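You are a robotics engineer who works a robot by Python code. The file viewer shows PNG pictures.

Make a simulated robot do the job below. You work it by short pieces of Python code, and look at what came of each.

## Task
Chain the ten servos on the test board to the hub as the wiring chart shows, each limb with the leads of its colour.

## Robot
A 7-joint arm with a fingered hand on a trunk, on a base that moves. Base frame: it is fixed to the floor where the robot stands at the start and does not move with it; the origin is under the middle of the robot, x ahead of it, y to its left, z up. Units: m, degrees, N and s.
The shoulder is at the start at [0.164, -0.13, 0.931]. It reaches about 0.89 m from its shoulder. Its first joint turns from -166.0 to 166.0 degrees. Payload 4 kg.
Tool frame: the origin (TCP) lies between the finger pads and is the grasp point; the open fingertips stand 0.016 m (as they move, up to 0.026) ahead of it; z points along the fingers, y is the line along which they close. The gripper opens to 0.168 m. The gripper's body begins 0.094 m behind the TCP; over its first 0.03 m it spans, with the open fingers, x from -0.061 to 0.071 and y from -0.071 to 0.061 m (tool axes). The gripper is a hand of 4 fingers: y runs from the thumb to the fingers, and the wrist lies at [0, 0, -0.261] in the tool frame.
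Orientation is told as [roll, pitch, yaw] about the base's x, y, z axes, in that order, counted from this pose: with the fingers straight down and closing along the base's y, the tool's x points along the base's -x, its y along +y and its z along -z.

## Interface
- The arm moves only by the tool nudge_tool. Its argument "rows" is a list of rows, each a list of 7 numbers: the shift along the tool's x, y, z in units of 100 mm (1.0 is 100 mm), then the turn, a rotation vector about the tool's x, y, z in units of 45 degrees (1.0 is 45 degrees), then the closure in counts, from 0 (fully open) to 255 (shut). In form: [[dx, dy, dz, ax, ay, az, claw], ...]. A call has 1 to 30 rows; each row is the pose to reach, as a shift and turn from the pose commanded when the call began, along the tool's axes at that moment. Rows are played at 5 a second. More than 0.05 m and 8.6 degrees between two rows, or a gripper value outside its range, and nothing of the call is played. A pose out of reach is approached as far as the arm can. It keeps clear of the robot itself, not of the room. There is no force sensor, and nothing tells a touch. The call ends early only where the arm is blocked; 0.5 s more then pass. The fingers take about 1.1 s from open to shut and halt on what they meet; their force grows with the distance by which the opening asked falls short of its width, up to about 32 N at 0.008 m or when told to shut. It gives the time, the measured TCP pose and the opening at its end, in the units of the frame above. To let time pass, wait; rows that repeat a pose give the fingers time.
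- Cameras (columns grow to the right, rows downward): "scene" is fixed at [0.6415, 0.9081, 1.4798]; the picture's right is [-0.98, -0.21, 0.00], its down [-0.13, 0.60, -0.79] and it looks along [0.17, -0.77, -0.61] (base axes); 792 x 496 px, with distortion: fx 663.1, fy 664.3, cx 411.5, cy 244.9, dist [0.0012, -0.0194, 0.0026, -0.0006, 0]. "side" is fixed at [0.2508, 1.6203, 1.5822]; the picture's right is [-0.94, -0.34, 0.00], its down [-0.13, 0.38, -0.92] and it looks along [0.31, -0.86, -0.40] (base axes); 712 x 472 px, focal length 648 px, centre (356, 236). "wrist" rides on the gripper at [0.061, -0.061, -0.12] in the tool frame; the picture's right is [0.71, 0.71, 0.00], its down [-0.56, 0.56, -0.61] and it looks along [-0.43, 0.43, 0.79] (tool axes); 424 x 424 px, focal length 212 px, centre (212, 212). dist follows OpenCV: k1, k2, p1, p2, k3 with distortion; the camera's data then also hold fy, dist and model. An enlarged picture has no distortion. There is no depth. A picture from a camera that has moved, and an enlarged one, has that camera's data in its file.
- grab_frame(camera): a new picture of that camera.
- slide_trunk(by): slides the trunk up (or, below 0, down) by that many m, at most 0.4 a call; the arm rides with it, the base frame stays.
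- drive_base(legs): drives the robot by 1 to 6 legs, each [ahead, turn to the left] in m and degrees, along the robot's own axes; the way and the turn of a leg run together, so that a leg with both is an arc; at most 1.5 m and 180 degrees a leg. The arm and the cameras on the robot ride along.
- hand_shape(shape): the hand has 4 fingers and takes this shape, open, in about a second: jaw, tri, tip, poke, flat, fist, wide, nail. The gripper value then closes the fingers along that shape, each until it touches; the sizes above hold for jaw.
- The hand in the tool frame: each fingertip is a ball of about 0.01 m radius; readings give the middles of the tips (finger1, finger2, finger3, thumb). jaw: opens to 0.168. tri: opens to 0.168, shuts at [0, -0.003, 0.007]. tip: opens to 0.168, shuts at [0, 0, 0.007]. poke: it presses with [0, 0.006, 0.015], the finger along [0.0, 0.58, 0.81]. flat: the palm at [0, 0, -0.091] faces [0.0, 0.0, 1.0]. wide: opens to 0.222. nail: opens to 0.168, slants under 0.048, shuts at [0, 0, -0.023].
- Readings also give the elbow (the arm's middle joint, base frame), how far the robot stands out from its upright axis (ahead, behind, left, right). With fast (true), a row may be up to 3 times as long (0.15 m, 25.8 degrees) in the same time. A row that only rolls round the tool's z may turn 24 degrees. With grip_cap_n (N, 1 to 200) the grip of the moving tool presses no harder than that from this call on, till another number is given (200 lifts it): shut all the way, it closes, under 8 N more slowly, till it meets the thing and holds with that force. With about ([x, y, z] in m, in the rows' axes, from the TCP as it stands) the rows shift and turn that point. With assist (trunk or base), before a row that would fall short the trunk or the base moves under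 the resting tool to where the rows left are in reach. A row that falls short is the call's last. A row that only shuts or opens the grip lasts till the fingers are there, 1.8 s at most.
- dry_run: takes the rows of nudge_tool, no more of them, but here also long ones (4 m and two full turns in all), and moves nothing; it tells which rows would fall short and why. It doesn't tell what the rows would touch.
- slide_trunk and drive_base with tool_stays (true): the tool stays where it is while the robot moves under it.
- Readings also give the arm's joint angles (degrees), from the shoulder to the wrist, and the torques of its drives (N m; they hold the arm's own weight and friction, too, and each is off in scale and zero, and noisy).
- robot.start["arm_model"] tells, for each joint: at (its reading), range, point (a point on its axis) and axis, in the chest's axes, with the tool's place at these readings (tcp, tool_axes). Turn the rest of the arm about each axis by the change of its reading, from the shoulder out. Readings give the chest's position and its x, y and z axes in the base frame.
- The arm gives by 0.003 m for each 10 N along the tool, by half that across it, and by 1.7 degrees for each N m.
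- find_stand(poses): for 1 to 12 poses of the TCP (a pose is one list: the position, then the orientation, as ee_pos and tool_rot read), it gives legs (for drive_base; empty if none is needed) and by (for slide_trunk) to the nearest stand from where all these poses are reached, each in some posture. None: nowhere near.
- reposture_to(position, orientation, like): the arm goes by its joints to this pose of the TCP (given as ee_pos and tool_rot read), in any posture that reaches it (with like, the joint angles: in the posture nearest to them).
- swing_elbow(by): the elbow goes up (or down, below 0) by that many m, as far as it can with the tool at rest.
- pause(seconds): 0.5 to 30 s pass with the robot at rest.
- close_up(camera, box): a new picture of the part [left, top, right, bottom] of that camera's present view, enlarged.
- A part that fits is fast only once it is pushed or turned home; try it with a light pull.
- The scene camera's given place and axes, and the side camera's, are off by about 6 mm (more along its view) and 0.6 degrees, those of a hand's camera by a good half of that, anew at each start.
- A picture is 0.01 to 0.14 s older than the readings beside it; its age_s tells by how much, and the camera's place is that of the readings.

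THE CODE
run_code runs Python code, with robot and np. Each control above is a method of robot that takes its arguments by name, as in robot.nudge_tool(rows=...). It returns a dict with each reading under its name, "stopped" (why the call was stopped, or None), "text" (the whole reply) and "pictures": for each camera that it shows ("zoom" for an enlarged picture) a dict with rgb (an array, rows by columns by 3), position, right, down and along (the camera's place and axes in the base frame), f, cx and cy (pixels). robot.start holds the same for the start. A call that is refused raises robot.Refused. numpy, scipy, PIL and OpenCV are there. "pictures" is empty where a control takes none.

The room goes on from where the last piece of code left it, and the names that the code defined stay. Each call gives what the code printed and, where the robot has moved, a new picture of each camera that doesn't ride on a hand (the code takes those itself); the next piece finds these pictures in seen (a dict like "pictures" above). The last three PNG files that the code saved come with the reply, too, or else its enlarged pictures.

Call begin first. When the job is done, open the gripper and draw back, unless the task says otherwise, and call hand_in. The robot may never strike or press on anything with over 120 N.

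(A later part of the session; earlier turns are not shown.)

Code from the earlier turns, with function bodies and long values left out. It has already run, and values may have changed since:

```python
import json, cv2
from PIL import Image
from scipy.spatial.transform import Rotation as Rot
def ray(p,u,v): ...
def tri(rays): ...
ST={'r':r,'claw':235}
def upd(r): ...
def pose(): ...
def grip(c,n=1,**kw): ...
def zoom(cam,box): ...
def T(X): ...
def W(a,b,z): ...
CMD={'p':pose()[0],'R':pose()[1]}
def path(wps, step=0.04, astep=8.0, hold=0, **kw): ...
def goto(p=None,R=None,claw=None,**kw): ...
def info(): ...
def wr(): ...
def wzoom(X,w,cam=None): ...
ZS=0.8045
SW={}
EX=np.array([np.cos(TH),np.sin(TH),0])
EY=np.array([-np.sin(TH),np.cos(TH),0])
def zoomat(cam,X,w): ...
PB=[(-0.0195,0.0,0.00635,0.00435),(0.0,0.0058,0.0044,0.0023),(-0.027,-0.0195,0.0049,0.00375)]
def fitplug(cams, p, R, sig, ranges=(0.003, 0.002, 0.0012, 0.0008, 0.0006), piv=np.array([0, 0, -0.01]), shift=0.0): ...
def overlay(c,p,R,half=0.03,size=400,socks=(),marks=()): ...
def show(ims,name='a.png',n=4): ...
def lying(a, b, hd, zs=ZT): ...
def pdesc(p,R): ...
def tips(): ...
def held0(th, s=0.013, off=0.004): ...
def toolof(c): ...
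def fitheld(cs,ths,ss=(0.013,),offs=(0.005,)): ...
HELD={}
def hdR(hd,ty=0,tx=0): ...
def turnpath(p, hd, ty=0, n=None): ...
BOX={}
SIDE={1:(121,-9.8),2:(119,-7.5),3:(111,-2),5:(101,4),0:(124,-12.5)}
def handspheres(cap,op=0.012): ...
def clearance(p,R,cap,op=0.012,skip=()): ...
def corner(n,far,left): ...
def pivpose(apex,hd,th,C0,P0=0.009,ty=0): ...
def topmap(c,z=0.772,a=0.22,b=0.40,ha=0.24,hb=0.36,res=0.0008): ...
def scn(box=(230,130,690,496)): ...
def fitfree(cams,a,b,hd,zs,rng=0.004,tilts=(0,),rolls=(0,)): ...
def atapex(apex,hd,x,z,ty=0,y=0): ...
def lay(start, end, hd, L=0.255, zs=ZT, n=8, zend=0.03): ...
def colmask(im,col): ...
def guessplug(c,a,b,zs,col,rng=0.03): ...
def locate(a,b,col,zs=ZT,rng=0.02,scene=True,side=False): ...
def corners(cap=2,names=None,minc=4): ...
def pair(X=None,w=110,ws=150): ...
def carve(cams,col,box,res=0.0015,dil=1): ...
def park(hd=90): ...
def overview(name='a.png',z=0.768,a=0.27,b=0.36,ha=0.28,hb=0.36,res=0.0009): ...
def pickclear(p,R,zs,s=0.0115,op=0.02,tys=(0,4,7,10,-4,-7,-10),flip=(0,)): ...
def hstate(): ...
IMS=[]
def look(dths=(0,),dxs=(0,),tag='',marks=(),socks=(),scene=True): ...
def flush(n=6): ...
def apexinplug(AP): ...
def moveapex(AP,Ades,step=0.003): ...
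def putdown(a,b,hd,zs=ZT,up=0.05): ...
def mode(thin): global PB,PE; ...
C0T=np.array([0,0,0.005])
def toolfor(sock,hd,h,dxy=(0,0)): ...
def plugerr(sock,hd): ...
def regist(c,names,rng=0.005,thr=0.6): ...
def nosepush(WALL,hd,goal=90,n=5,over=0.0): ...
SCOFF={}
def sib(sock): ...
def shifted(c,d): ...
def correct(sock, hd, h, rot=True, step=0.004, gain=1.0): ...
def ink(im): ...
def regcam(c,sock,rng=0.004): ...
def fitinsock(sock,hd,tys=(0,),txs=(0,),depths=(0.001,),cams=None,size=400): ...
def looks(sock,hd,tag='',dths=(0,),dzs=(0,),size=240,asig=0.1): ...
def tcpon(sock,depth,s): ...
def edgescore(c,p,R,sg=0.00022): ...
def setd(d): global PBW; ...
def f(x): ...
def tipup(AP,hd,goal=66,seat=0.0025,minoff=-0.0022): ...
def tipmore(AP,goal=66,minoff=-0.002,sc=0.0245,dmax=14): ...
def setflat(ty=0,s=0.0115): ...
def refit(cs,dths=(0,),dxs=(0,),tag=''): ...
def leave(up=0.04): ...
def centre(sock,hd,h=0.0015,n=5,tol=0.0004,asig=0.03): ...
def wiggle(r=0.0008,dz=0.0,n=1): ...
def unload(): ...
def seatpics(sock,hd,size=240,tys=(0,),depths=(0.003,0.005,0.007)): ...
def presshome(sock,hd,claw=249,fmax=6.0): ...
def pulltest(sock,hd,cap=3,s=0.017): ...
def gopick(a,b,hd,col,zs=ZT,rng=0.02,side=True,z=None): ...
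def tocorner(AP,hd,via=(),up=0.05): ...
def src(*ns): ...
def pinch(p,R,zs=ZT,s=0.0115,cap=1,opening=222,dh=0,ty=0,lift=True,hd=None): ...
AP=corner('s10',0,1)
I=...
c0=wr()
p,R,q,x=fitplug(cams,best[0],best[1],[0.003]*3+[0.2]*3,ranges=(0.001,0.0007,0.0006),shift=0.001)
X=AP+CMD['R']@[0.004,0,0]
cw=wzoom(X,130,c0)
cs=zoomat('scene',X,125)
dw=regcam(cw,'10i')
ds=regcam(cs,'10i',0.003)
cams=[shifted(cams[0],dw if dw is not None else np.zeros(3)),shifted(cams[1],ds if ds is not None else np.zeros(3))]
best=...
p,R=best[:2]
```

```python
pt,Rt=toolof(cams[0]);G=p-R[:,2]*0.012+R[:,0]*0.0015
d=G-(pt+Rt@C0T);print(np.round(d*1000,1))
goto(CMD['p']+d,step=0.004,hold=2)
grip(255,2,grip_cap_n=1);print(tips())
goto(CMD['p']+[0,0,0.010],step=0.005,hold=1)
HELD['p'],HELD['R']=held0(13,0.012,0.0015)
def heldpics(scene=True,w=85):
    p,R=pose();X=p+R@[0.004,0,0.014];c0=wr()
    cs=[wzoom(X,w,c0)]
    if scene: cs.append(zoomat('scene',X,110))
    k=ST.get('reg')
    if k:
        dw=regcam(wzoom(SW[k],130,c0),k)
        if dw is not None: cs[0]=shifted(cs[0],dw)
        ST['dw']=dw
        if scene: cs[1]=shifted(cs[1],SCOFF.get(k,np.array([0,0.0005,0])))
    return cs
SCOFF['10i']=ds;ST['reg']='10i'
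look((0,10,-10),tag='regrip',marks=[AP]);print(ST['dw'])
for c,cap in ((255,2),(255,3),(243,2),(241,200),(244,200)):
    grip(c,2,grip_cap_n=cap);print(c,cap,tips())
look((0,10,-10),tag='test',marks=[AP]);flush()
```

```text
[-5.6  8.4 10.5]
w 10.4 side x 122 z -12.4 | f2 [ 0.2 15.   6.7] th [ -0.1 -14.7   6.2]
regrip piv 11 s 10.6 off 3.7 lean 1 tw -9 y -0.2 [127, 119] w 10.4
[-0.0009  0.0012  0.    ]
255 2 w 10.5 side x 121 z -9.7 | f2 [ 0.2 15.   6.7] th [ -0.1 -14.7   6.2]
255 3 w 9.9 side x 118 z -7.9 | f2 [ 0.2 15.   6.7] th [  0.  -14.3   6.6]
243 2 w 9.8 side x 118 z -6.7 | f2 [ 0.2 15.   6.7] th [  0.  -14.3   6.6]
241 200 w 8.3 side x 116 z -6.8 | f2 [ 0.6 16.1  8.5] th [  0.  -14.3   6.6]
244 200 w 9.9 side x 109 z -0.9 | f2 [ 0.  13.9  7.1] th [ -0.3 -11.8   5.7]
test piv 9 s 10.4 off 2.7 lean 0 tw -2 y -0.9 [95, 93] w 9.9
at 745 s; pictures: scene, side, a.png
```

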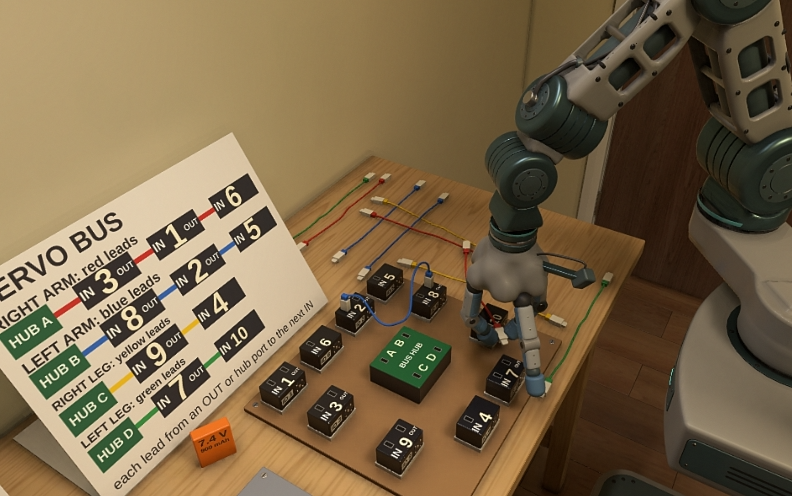

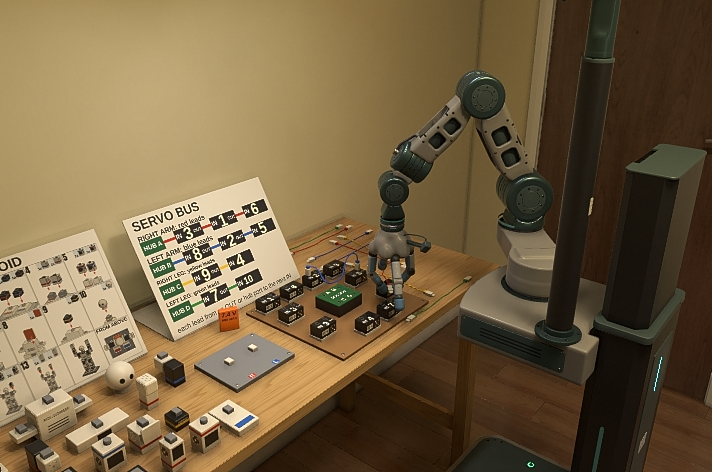

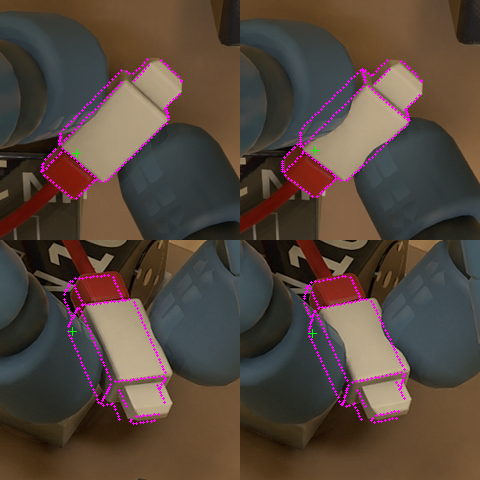

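```python
grip(255,2,grip_cap_n=3);print(tips())
for cap in SIDE:
    print(cap,SIDE[cap],clearance(AP-hdR(138)@[-0.011,0,-0.006],hdR(138),cap))
def tipstep(AP,d,sc=0.0255,back=0.0):
    BX=PB[2][3];Q=Rot.from_euler('y',-d,degrees=True).as_matrix()
    Ad=C0T+Q@(HELD['p']+HELD['R']@[-BX+0.002*np.radians(d),0,-sc-back]-C0T)
    moveapex(AP,Ad);look((d*0.4,d*1.2),marks=[AP],tag='tip')
    A,Ap=apexinplug(AP);print('     apex in plug',np.round(Ap*1000,1),'dw',None if ST['dw'] is None else np.round(ST['dw']*1000,1),tips())
look((0,),tag='now',marks=[AP])
Ad=HELD['p']+HELD['R']@[-PB[0][3]-0.001,0,-0.0255];moveapex(AP,Ad);look((0,5),tag='near',marks=[AP]);print(np.round(apexinplug(AP)[1]*1000,1))
tipstep(AP,12);tipstep(AP,12)
flush()
```

```text
w 9.8 side x 104 z 2.4 | f2 [ 0.  13.9  7.1] th [  0.7 -14.6   7.1]
1 (121, -9.8) {'rear': (np.float64(20.6), 's8'), 'pinch': (np.float64(7.7), 's10'), 'front': (np.float64(18.3), 's7')}
2 (119, -7.5) {'rear': (np.float64(20.6), 's8'), 'pinch': (np.float64(7.7), 's10'), 'front': (np.float64(16.2), 's7')}
3 (111, -2) {'rear': (np.float64(21.0), 'board'), 'pinch': (np.float64(7.7), 's10'), 'front': (np.float64(9.5), 's7')}
5 (101, 4) {'rear': (np.float64(15.0), 'board'), 'pinch': (np.float64(7.7), 's10'), 'front': (np.float64(1.9), 's7')}
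0 (124, -12.5) {'rear': (np.float64(21.1), 's8'), 'pinch': (np.float64(7.7), 's10'), 'front': (np.float64(21.2), 's7')}
now piv 8 s 10.5 off 3.3 lean 0 tw -5 y -0.4 [119, 99] w 9.8
near piv 8 s 10.4 off 3.6 lean 0 tw -4 y -0.7 [133, 107] w 9.5
[ -5.9   0.2 -25.9]
tip piv 15 s 10.6 off 3.6 lean 0 tw -3 y -0.8 [123, 121] w 9.5
     apex in plug [ -2.7  -1.1 -26.4] dw [1.2 0.  0. ] w 9.5 side x 111 z -3.3 | f2 [-0.4 14.7  7.5] th [ -0.2 -14.2   5.7]
tip piv 29 s 11.1 off 2.2 lean -2 tw -3 y -0.6 [132, 116] w 9.5
     apex in plug [ -2.9   0.1 -26.1] dw [ 0.1 -0.   0. ] w 9.5 side x 111 z -3.3 | f2 [-0.4 14.7  7.5] th [ -0.2 -14.2   5.7]
at 749 s; pictures: scene, side, a.png
```

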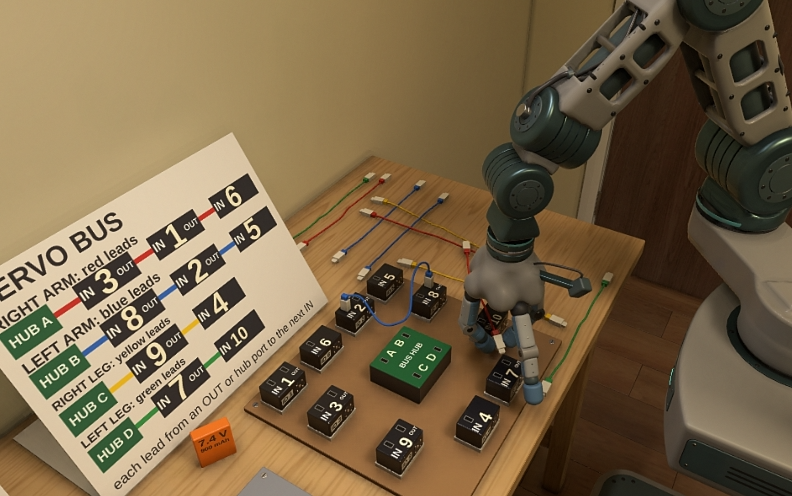

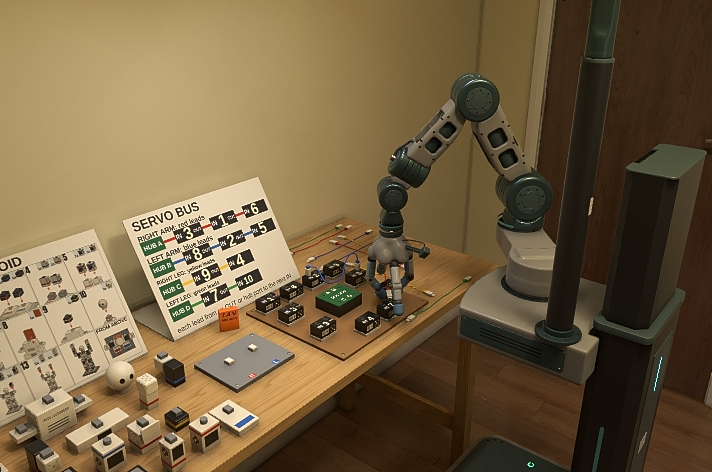

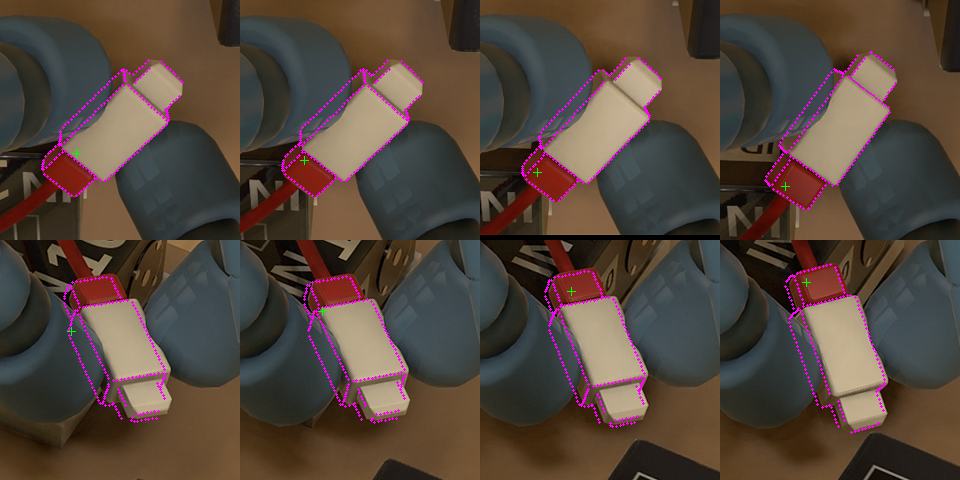

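```python
for i in range(5):
    th,s_,off=hstate()[:3]
    if th>68 or off<-0.0006 or HELD['q'][0]<50: break
    tipstep(AP,11)
flush()
```

```text
tip piv 32 s 10.7 off 0.6 lean -1 tw -3 y -0.0 [101, 91] w 8.8
     apex in plug [ -1.3  -0.2 -25.1] dw [-0.9  1.9  0. ] w 8.8 side x 111 z -3.3 | f2 [ 0.1 14.4  6.8] th [  0.1 -13.    5.9]
tip piv 37 s 10.5 off 0.6 lean -0 tw -4 y -0.0 [87, 80] w 8.5
     apex in plug [ -2.6   0.2 -25.8] dw [-1.2  1.8  0. ] w 8.5 side x 112 z -3.0 | f2 [-0.4 12.   6.6] th [  0.1 -11.7   6.1]
tip piv 51 s 10.9 off 1.0 lean 2 tw -5 y -0.3 [102, 71] w 8.5
     apex in plug [ -3.5   0.9 -25.2] dw [-1.3  1.9  0. ] w 8.5 side x 111 z -2.9 | f2 [-0.4 12.   6.6] th [  0.1 -11.7   6.1]
tip piv 59 s 11.4 off 1.1 lean 1 tw -4 y -0.4 [92, 102] w 8.9
     apex in plug [ -3.1   0.3 -25.8] dw [0.  0.6 0. ] w 8.9 side x 112 z -3.3 | f2 [-0.4 12.   6.6] th [  0.1 -11.7   6.1]
tip piv 72 s 10.5 off -0.7 lean 0 tw -3 y -0.2 [100, 101] w 9.7
     apex in plug [ -2.5  -0.2 -25.7] dw [-0.9  1.7  0. ] w 9.7 side x 112 z -3.3 | f2 [-0.1 12.1  5. ] th [  0.1 -11.7   6.1]
at 754 s; pictures: scene, side, a.png
```

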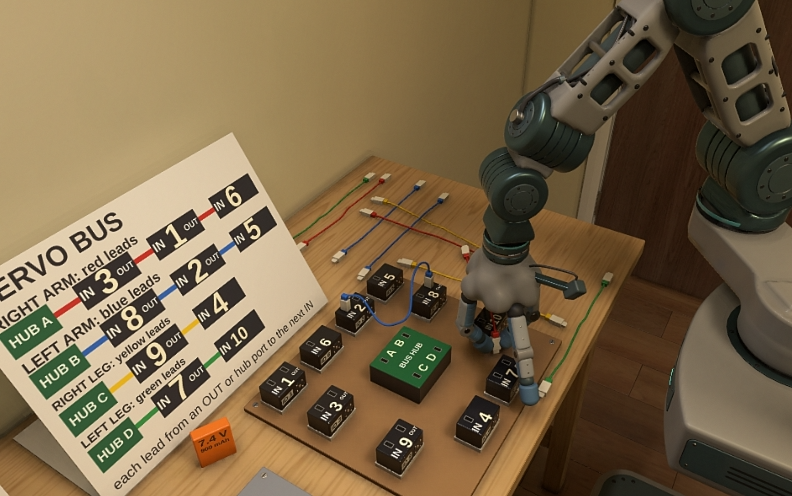

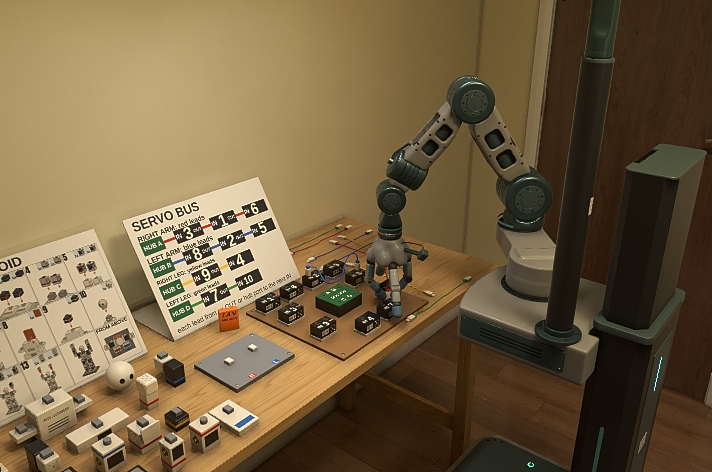

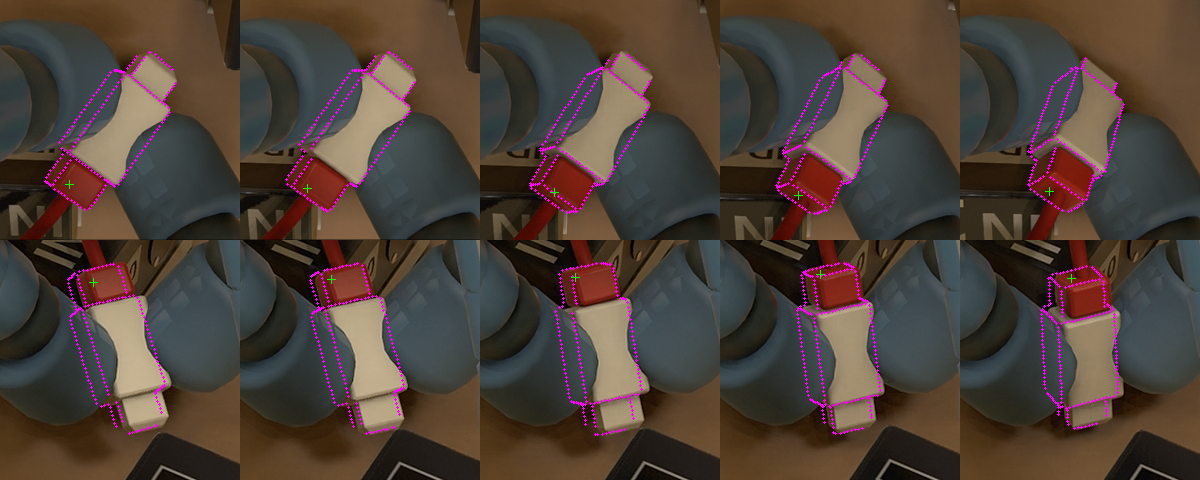

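```python
leave(0.05)
print(BOX['hub'])
WALL=W(0.180,BOX['hub'][2],ZS)
path(turnpath(W(0.18,0.445,0.86),90),step=0.015,hold=1)
ST['reg']='D'
look((0,-8,8),tag='carried');print(ST['dw'])
try: nosepush(WALL,90,goal=92)
finally: flush(7)
```

```text
(0.1535, 0.232, 0.46, 0.548, 0.8045)
carried piv 37 s 10.9 off 0.1 lean -2 tw -8 y -1.4 [76, 81] w 8.5
[-0.     -0.0001  0.    ]
Traceback (most recent call last):
  File "code112", line 7, in <module>
    try: nosepush(WALL,90,goal=92)
         ~~~~~~~~^^^^^^^^^^^^^^^^^
  File "code66", line 9, in nosepush
    x0=xc(zw)+0.003
       ~~^^^^
  File "code66", line 7, in xc
    P=P[P[:,2]>zw];return P[:,0].max()
                          ~~~~~~~~~~^^
ValueError: zero-size array to reduction operation maximum which has no identity
at 759 s; pictures: scene, side, a.png
```

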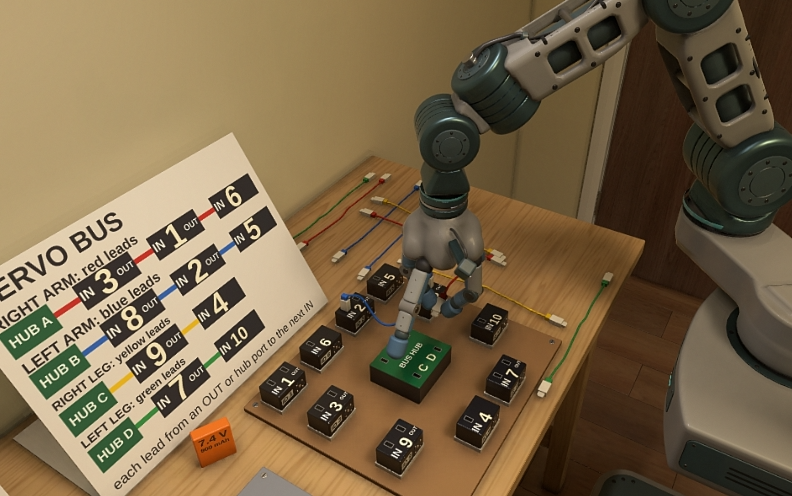

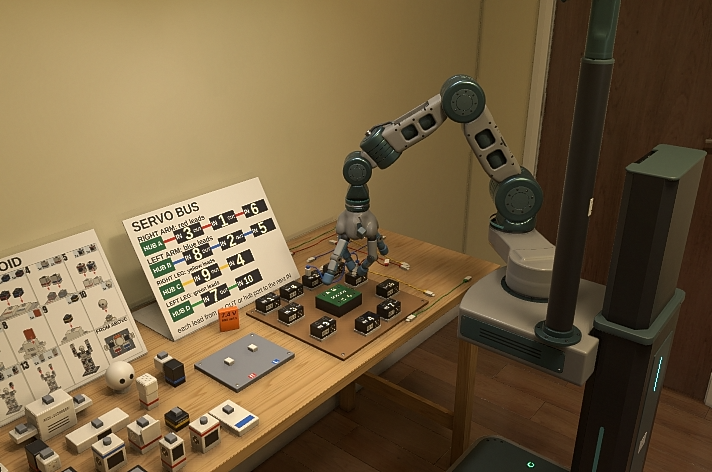

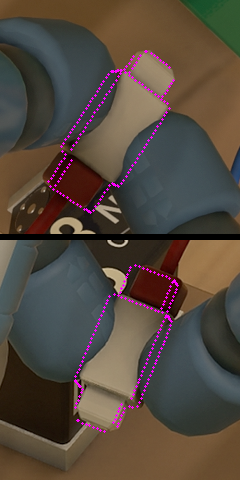

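```python
c0=wr();c1=zoom('side',(300,230,500,340));c2=zoom('scene',(380,200,580,340))
show([cv2.resize(c0['rgb'],(600,600)),cv2.resize(c1['rgb'],(900,600)),cv2.resize(c2['rgb'],(900,600))],n=3) if False else None
Image.fromarray(np.hstack([cv2.resize(c0['rgb'],(500,500)),cv2.resize(c1['rgb'],(750,500)),cv2.resize(c2['rgb'],(750,500))])).save('a.png')
robot.pause(seconds=3);upd(grip(255,1,grip_cap_n=3))
look((0,8,16),tag='3s later');IMS.clear()
```

```text
3s later piv 33 s 11.0 off 0.6 lean -0 tw -4 y -1.0 [98, 93] w 8.6
at 762 s; pictures: scene, side, a.png
```

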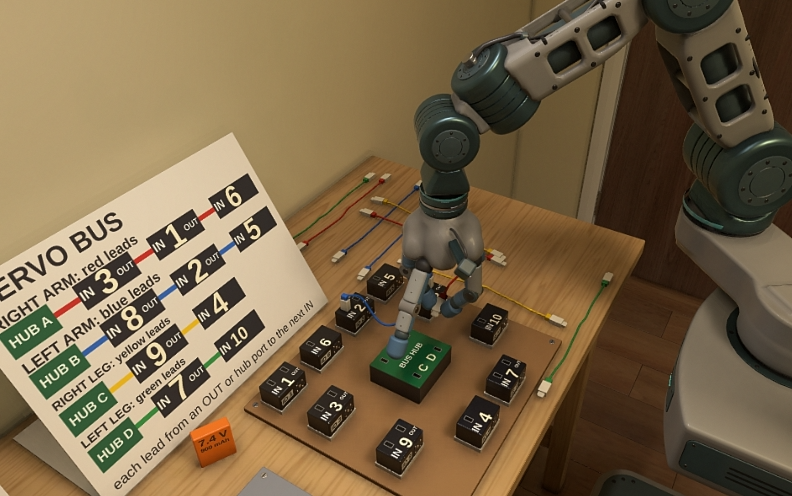

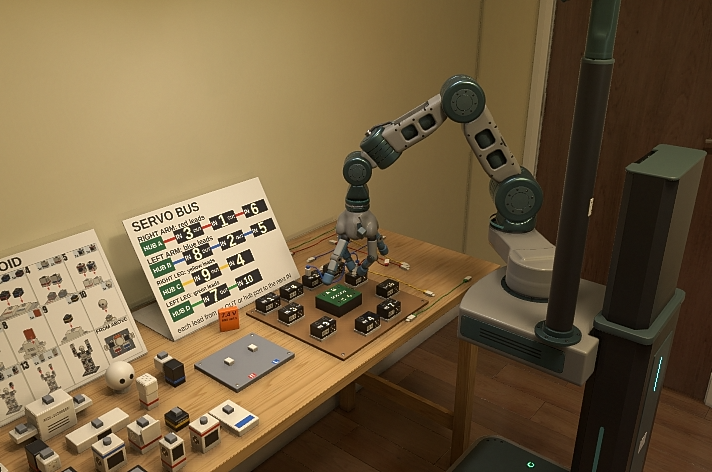

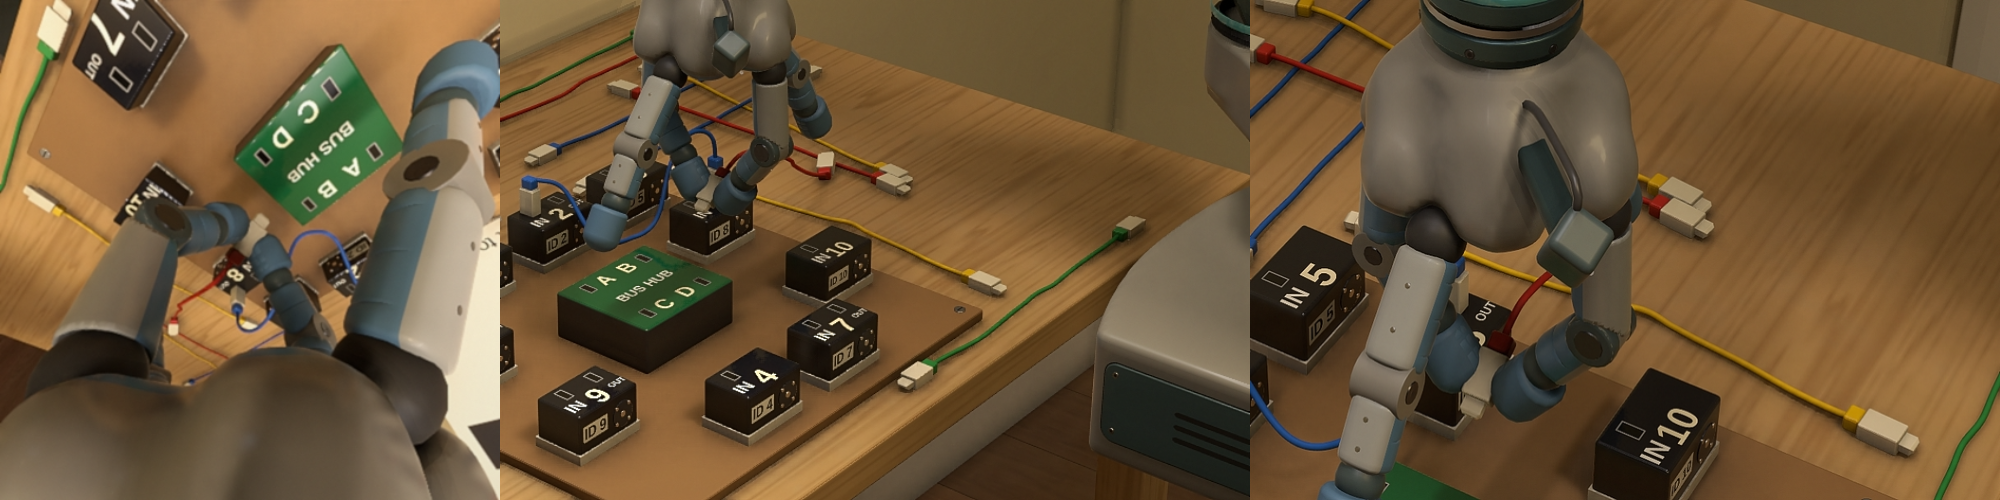

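```python
def nosept(d=0):
    Q=Rot.from_euler('y',-d,degrees=True).as_matrix();NX=PB[1][3]
    return C0T+Q@(HELD['p']+HELD['R']@[NX,0,0.0058]-C0T)
def wallz(P):
    zw=P[2]-0.0028
    if P[0]<0.013: zw=max(zw,0.006+np.sqrt(0.013**2-max(P[0],0)**2))
    return zw
def nosestep(WALL,d):
    P=nosept(d);P[0]-=0.0025*np.radians(d);A=HELD['Rt'].T@(WALL-HELD['pt'])
    goto(CMD['p']+HELD['Rt']@[A[0]-P[0],0,A[2]-wallz(P)],step=0.002,hold=1)
    look((d*0.4,d*1.2),tag='nose');A=HELD['Rt'].T@(WALL-HELD['pt']);print('     wall',np.round(A*1000,1),'nose',np.round(nosept()*1000,1))
def noseup(WALL,hd,goal=90,n=8):
    P=nosept();zw=wallz(P)
    goto(atapex(WALL,hd,P[0]+0.005,zw+0.012)[0],hdR(hd),step=0.012,hold=1);ST['hd']=hd
    look((0,-8),tag='wall');P=nosept();A=HELD['Rt'].T@(WALL-HELD['pt'])
    goto(CMD['p']+HELD['Rt']@[A[0]-P[0]-0.0025,0,0],step=0.004)
    goto(CMD['p']+HELD['Rt']@[0,0,A[2]-wallz(P)],step=0.004,hold=1);look(tag='down')
    for i in range(n):
        th,s_,off=hstate()[:3]
        if th>goal-2.5 or off>0.0045 or HELD['q'][0]<45: break
        nosestep(WALL,min(13,goal-th))
try: noseup(WALL,90,goal=92)
finally: flush(8)
```

```text
wall piv 37 s 11.1 off 0.6 lean 1 tw -3 y -1.0 [94, 96] w 8.6
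down piv 36 s 11.1 off 0.6 lean 1 tw -3 y -1.0 [96, 91] w 8.6
nose piv 55 s 11.4 off 1.8 lean 3 tw -4 y -0.7 [85, 95] w 7.4
     wall [11.6 -1.6 12.7] nose [10.2  1.6 18.8]
nose piv 77 s 12.0 off 1.6 lean 1 tw -1 y -0.8 [66, 83] w 6.6
     wall [ 5.8 -0.8 19.1] nose [ 4.8  1.  22.2]
nose piv 94 s 13.1 off 1.7 lean -3 tw 0 y -1.0 [58, 64] w 6.5
     wall [-0.2 -1.2 19.7] nose [-0.9  0.1 24. ]
at 769 s; pictures: scene, side, a.png
```

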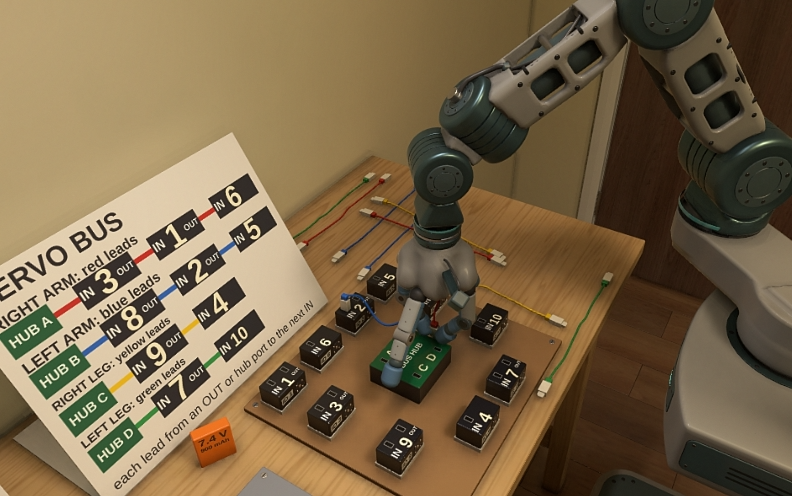

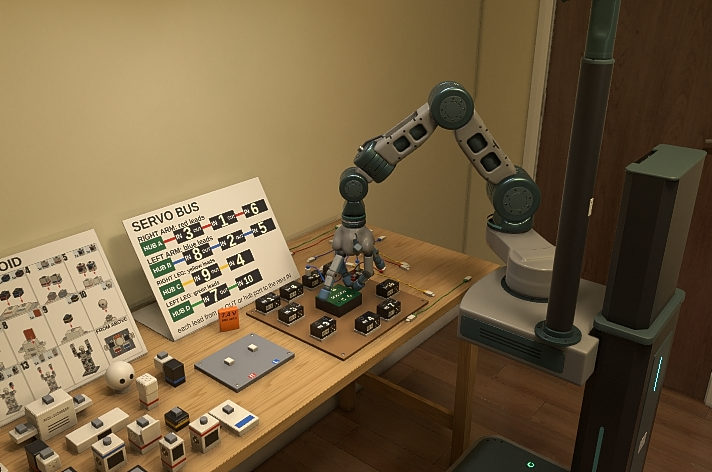

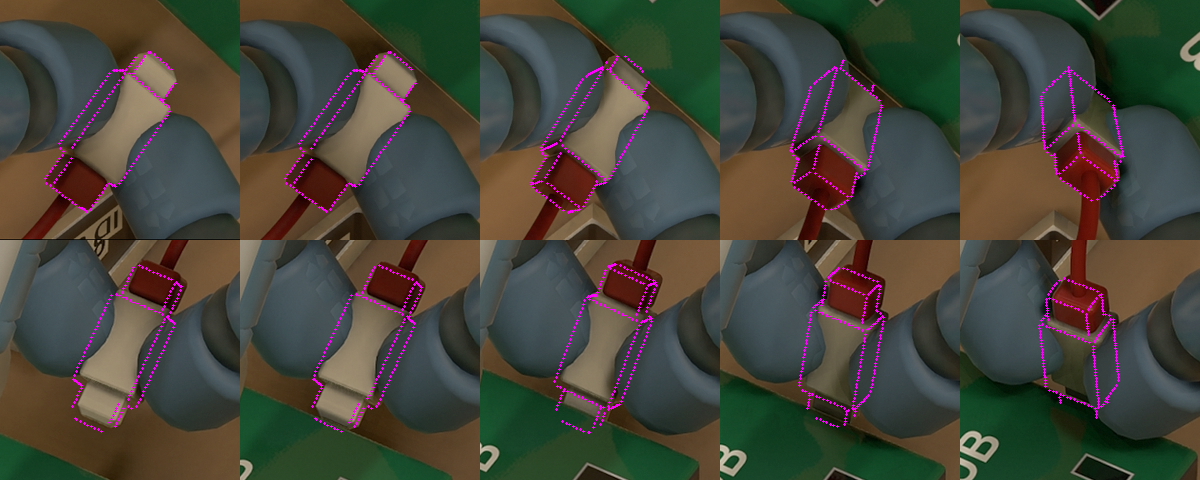

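```python
goto(CMD['p']-CMD['R']@[0.003,0,0],step=0.003);goto(CMD['p']+[0,0,0.012],step=0.006,hold=1)
look((0,-8,-16),tag='after');print(tips())
grip(255,15,grip_cap_n=3);look((0,-8,-16),tag='3 s');print(tips())
flush()
```

```text
after piv 83 s 13.2 off 1.5 lean -4 tw 3 y -0.6 [54, 79] w 6.6
w 6.6 side x 112 z -3.3 | f2 [-0.4 10.7  5.7] th [  0.3 -11.6   6.1]
3 s piv 83 s 12.8 off 1.2 lean -4 tw 3 y -0.3 [59, 81] w 6.6
w 6.6 side x 112 z -3.3 | f2 [-0.4 10.7  5.7] th [  0.3 -11.6   6.1]
at 773 s; pictures: scene, side, a.png
```

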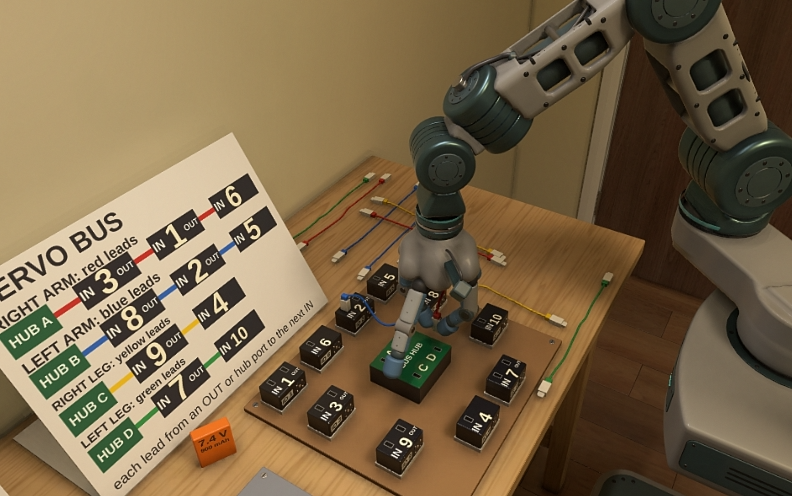

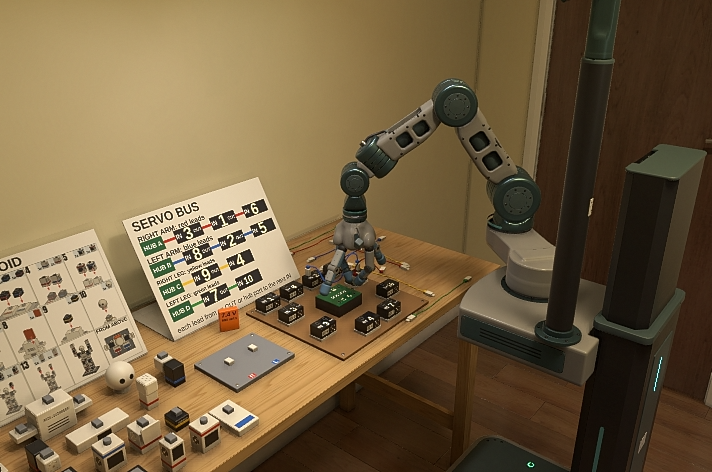

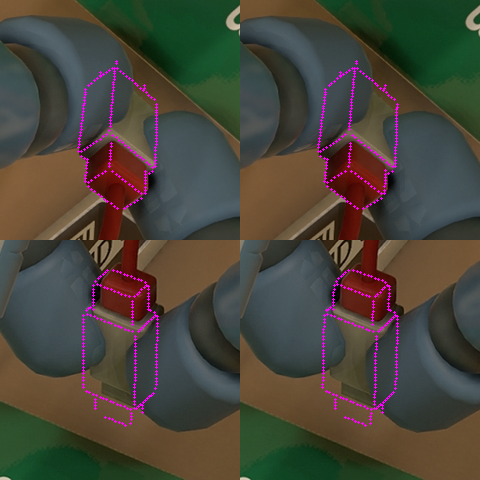

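```python
grip(255,3,grip_cap_n=6);print(tips())
path([(W(0.19,0.42,0.90),None,None),(W(0.20,0.33,0.98),None,None),(W(0.20,0.29,1.05),None,None),(W(0.19,0.30,1.12),None,None)],step=0.015,hold=5)
ST['reg']=None
look((0,-15,-30,-45),tag='hanging',scene=False);print(tips())
c1=zoomat('side',W(0.19,0.28,0.98),200);c2=zoomat('scene',W(0.19,0.28,0.93),300)
Image.fromarray(np.hstack([cv2.resize(IMS[-1][0],(472,472)),c1['rgb'],cv2.resize(c2['rgb'],(750,472))])).save('a.png');IMS.clear()
```

```text
w 6.2 side x 102 z 3.0 | f2 [0.2 9.5 5. ] th [  0.3 -11.6   6.1]
hanging piv 89 s 11.8 off 1.8 lean -3 tw -2 y -0.7 [68] w 6.2
w 6.2 side x 97 z 4.3 | f2 [-0.3 10.7  5.9] th [ -0.3 -10.3   5.2]
at 781 s; pictures: scene, side, a.png
```

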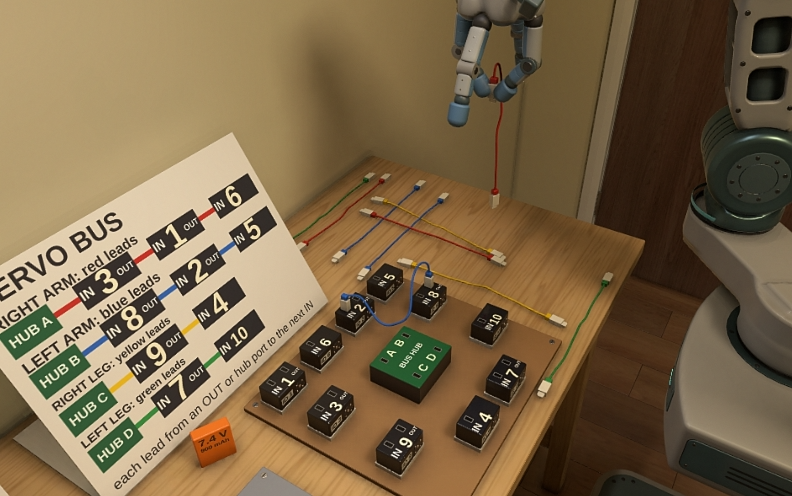

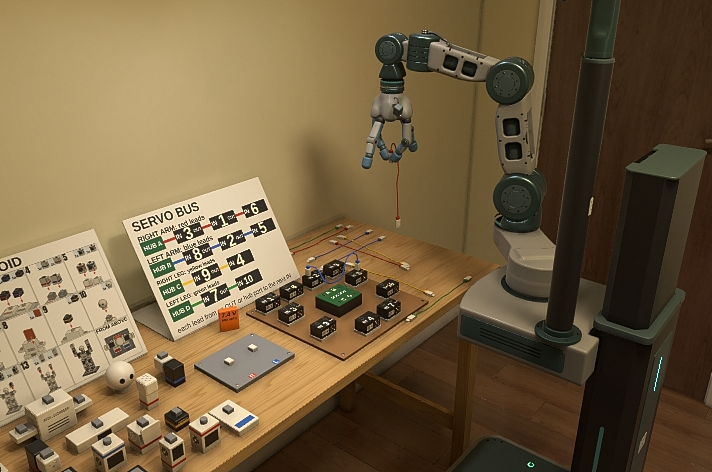

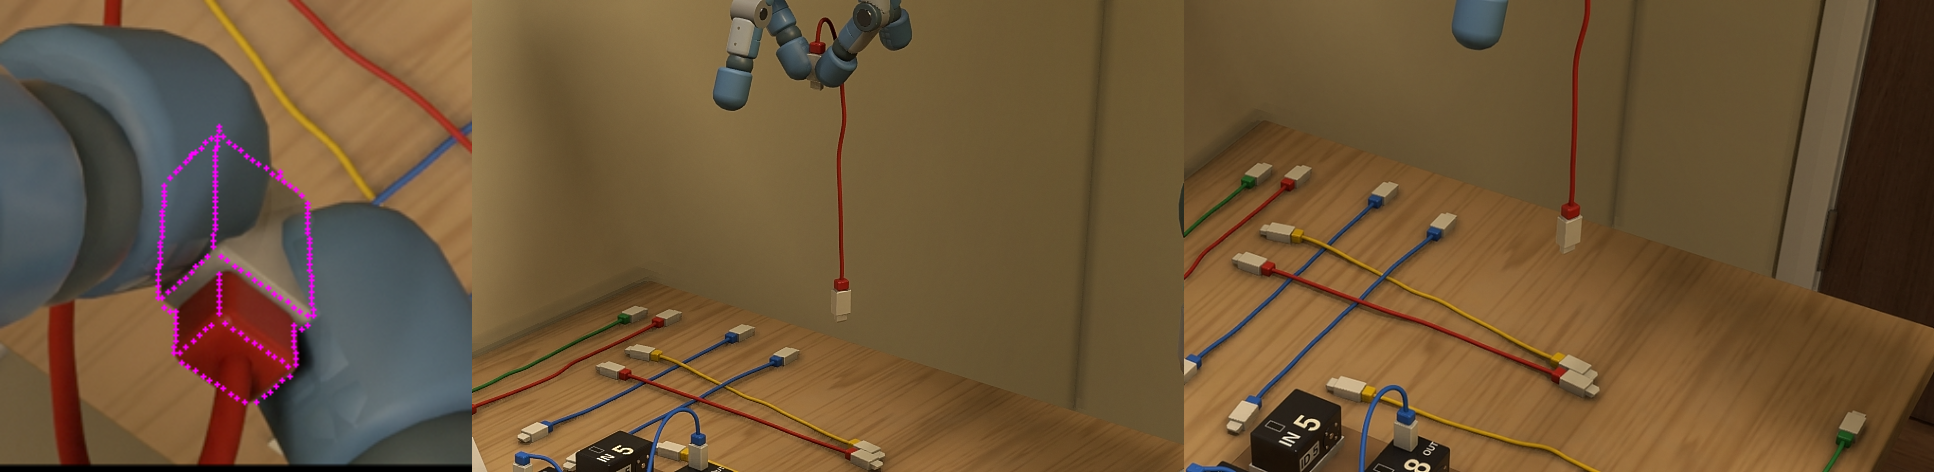

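```python
def hanging(col,guess=None,L=0.205,show_=True):
    p,R=pose();X=p+R@[-0.03,0,L-0.015] if guess is None else guess
    cams=[zoomat('scene',X,170),zoomat('side',X,110)]
    P=carve(cams,col,(*(T(X)[0]+np.array([-.04,.04])),*(T(X)[1]+np.array([-.05,.05])),X[2]-0.04,X[2]+0.04),res=0.001,dil=1)
    z0=np.percentile(P[:,2],1);B=P[P[:,2]<z0+0.007].mean(0);best=None
    for h in range(0,180,20):
      for dz in (0.021,0.024,0.027):
        o=fitplug(cams,W(*B)-[0,0,dz],hdR(h),[0.003]*3+[0.1,0.1,0.3],ranges=(0.002,0.0012,0.0008),shift=0.001)
        if best is None or sum(o[2])>sum(best[2]): best=o
    pp,Rp,q,_=best;tip=pp+Rp[:,2]*0.007;h=np.degrees(np.arctan2(Rp[:,0]@EY,Rp[:,0]@EX))%180
    print('hang tip',T(tip),'rel tool',np.round(R.T@(tip-p)*1000),'thin axis heading %.0f'%h,q)
    if show_: show([overlay(c,pp,Rp,size=300,half=0.03) for c in cams],n=2)
    return tip,h
path(turnpath(W(0.187,0.497,1.075),55),step=0.015,hold=8)
tip,h=hanging('red')
```

```text
hang tip [0.1818 0.4303 0.8385] rel tool [-58.  33. 235.] thin axis heading 77 [61, 56]
at 787 s; pictures: scene, side, a.png
```

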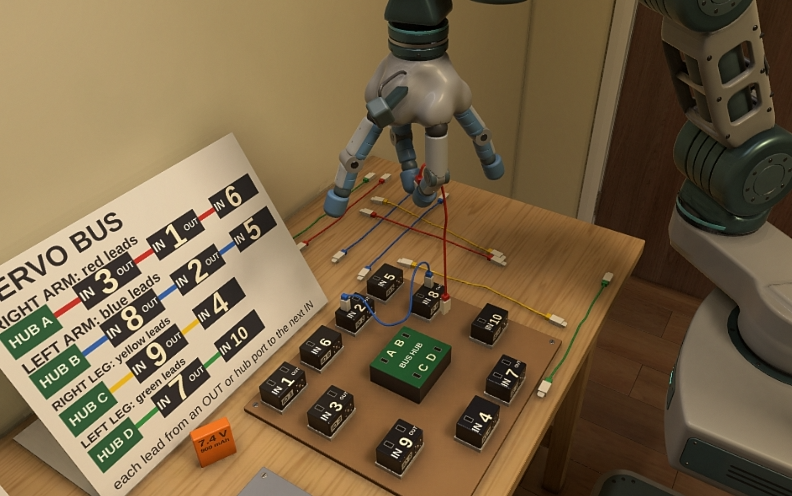

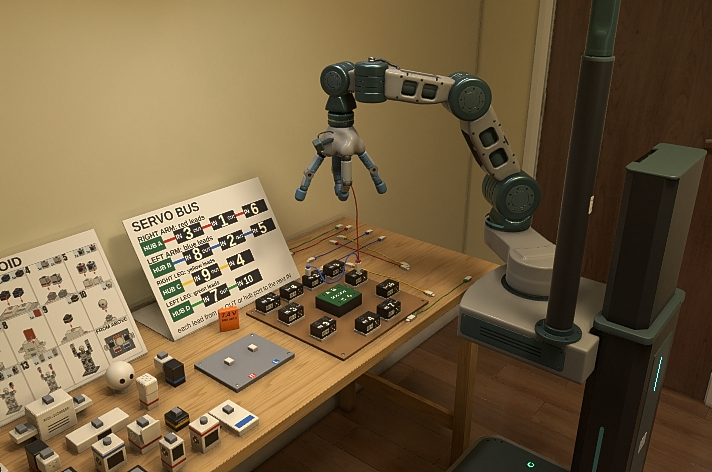

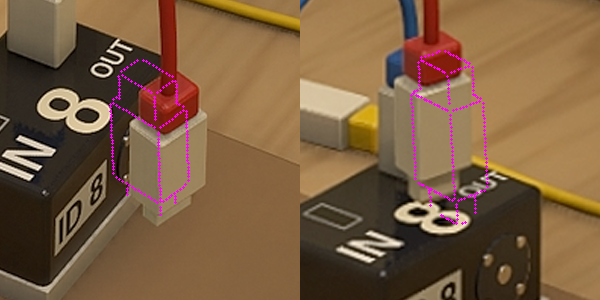

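```python
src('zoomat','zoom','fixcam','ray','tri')
p,R=pose();X=W(0.18,0.46,0.86)
cams=[zoomat('scene',X,140),zoomat('side',X,90),wzoom(X,70)]
show([cv2.resize(c['rgb'][:,(c['rgb'].shape[1]-c['rgb'].shape[0])//2:][:,:c['rgb'].shape[0]],(400,400)) for c in cams],n=3)
print([c['rgb'].shape for c in cams])
```

```text
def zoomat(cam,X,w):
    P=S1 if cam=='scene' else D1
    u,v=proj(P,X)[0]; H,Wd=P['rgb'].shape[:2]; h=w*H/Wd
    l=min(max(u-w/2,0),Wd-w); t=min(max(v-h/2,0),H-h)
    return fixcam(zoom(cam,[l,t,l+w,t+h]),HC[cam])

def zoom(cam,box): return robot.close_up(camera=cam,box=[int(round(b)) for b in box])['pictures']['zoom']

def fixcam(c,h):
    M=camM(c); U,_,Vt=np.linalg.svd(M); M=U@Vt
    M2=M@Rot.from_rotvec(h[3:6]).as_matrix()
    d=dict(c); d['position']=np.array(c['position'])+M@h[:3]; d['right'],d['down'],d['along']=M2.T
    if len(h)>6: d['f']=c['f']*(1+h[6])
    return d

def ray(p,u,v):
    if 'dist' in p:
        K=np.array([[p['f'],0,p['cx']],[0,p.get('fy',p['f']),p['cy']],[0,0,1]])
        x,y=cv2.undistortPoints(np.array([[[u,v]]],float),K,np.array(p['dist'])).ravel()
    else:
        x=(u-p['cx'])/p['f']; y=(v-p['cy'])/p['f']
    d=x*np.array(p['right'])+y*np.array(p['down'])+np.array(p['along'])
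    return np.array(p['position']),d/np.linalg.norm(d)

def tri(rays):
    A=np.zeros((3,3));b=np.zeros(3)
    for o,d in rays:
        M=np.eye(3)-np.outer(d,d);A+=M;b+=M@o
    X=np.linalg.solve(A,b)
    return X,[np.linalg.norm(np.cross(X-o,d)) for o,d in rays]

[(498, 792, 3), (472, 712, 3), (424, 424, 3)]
at 787 s; pictures: a.png
```

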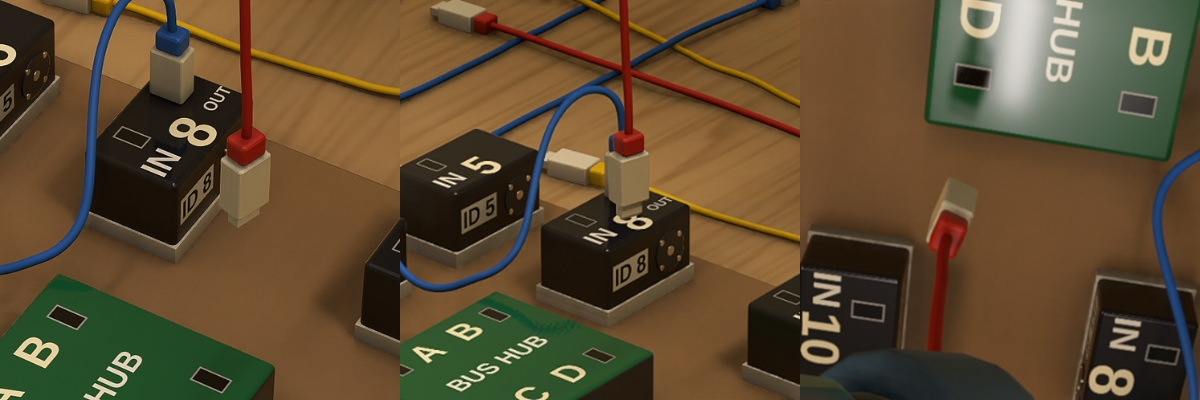

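```python
def px(c,u,v,size=400):
    H,Wd=c['rgb'].shape[:2];k=H/size;return ray(c,(Wd-H)//2+u*k,v*k)
X,r=tri([px(cams[0],246,146),px(cams[1],228,142),px(cams[2],147,233)]);print(T(X),np.round(r,4))
def hanging(col,L=0.215,back=0.028,show_=True):
    p,R=pose();X=p+R@[-back,0,L-0.025]
    cams=[zoomat('scene',X,150),zoomat('side',X,100),wzoom(X,80)]
    P=carve(cams,col,(*(T(X)[0]+np.array([-.04,.04])),*(T(X)[1]+np.array([-.05,.05])),X[2]-0.04,X[2]+0.04),res=0.001,dil=2)
    z0=np.percentile(P[:,2],1);B=P[P[:,2]<z0+0.009].mean(0);best=None;print('boot',B)
    cams=[cams[0],cams[2]]
    for h in range(0,180,20):
      for dz in (0.021,0.024,0.027):
        o=fitplug(cams,W(*B)-[0,0,dz],hdR(h),[0.003]*3+[0.1,0.1,0.3],ranges=(0.002,0.0012,0.0008),shift=0.002)
        if best is None or sum(o[2])>sum(best[2]): best=o
    pp,Rp,q,_=best;tip=pp+Rp[:,2]*0.007;h=np.degrees(np.arctan2(Rp[:,0]@EY,Rp[:,0]@EX))%180
    print('hang tip',T(tip),'rel tool',np.round(R.T@(tip-p)*1000),'thin axis heading %.0f'%h,q)
    if show_: show([overlay(c,pp,Rp,size=300,half=0.03) for c in cams],n=2)
    return tip,h
tip,h=hanging('red')
```

```text
[0.1671 0.4581 0.8866] [0.0004 0.0002 0.0004]
boot [0.1687 0.4536 0.8806]
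hang tip [0.1684 0.4545 0.8522] rel tool [-46.   8. 222.] thin axis heading 161 [108, 78]
at 787 s; pictures: a.png
```

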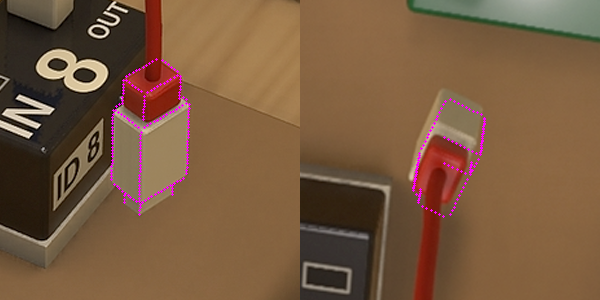

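```python
I=[]
for i in range(4):
    upd(robot.pause(seconds=0.7));X=W(0.167,0.458,0.875)
    c=zoomat('scene',X,110);I.append(cv2.resize(c['rgb'][:,147:645],(300,300)))
show(I,n=4)
```

```text
at 790 s; pictures: scene, side, a.png
```

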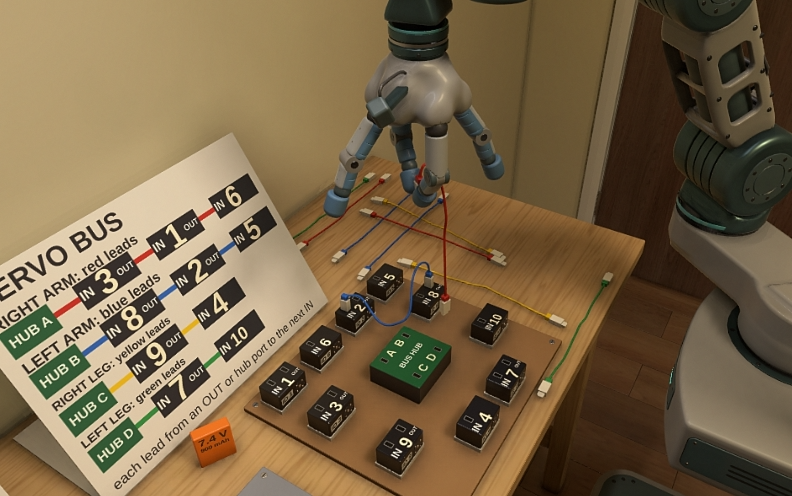

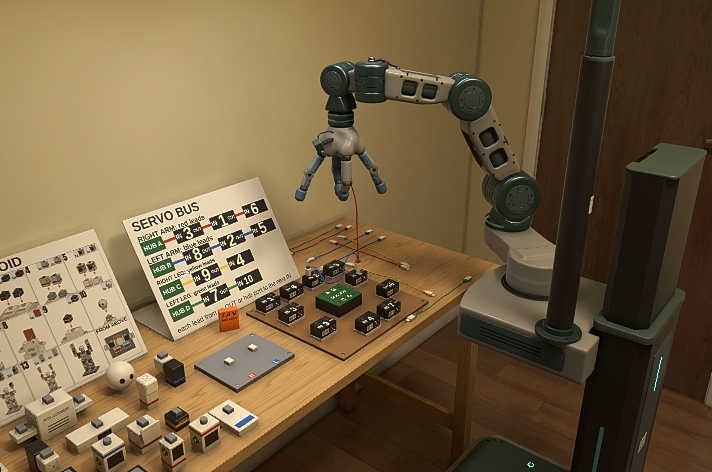

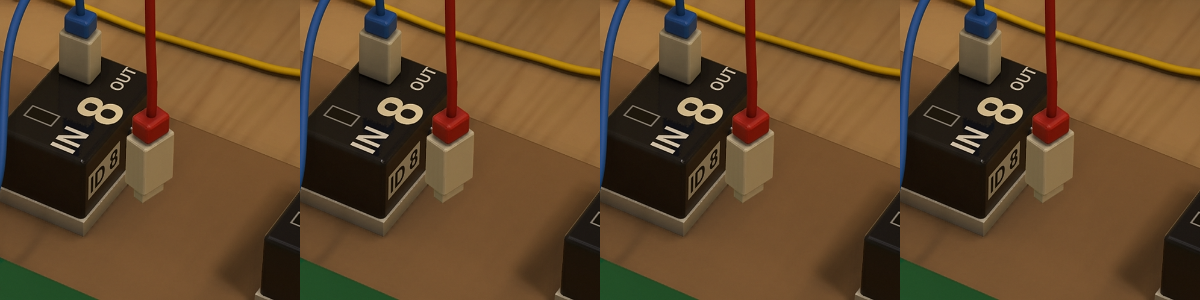

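```python
path(turnpath(W(0.175,0.545,1.055),90),step=0.012,astep=5,hold=8)
tip,h=hanging('red',L=0.22,back=0.044)
```

```text
boot [0.1992 0.467  0.8436]
hang tip [0.2009 0.4647 0.8134] rel tool [-80.  26. 241.] thin axis heading 75 [50, 53]
at 794 s; pictures: scene, side, a.png
```

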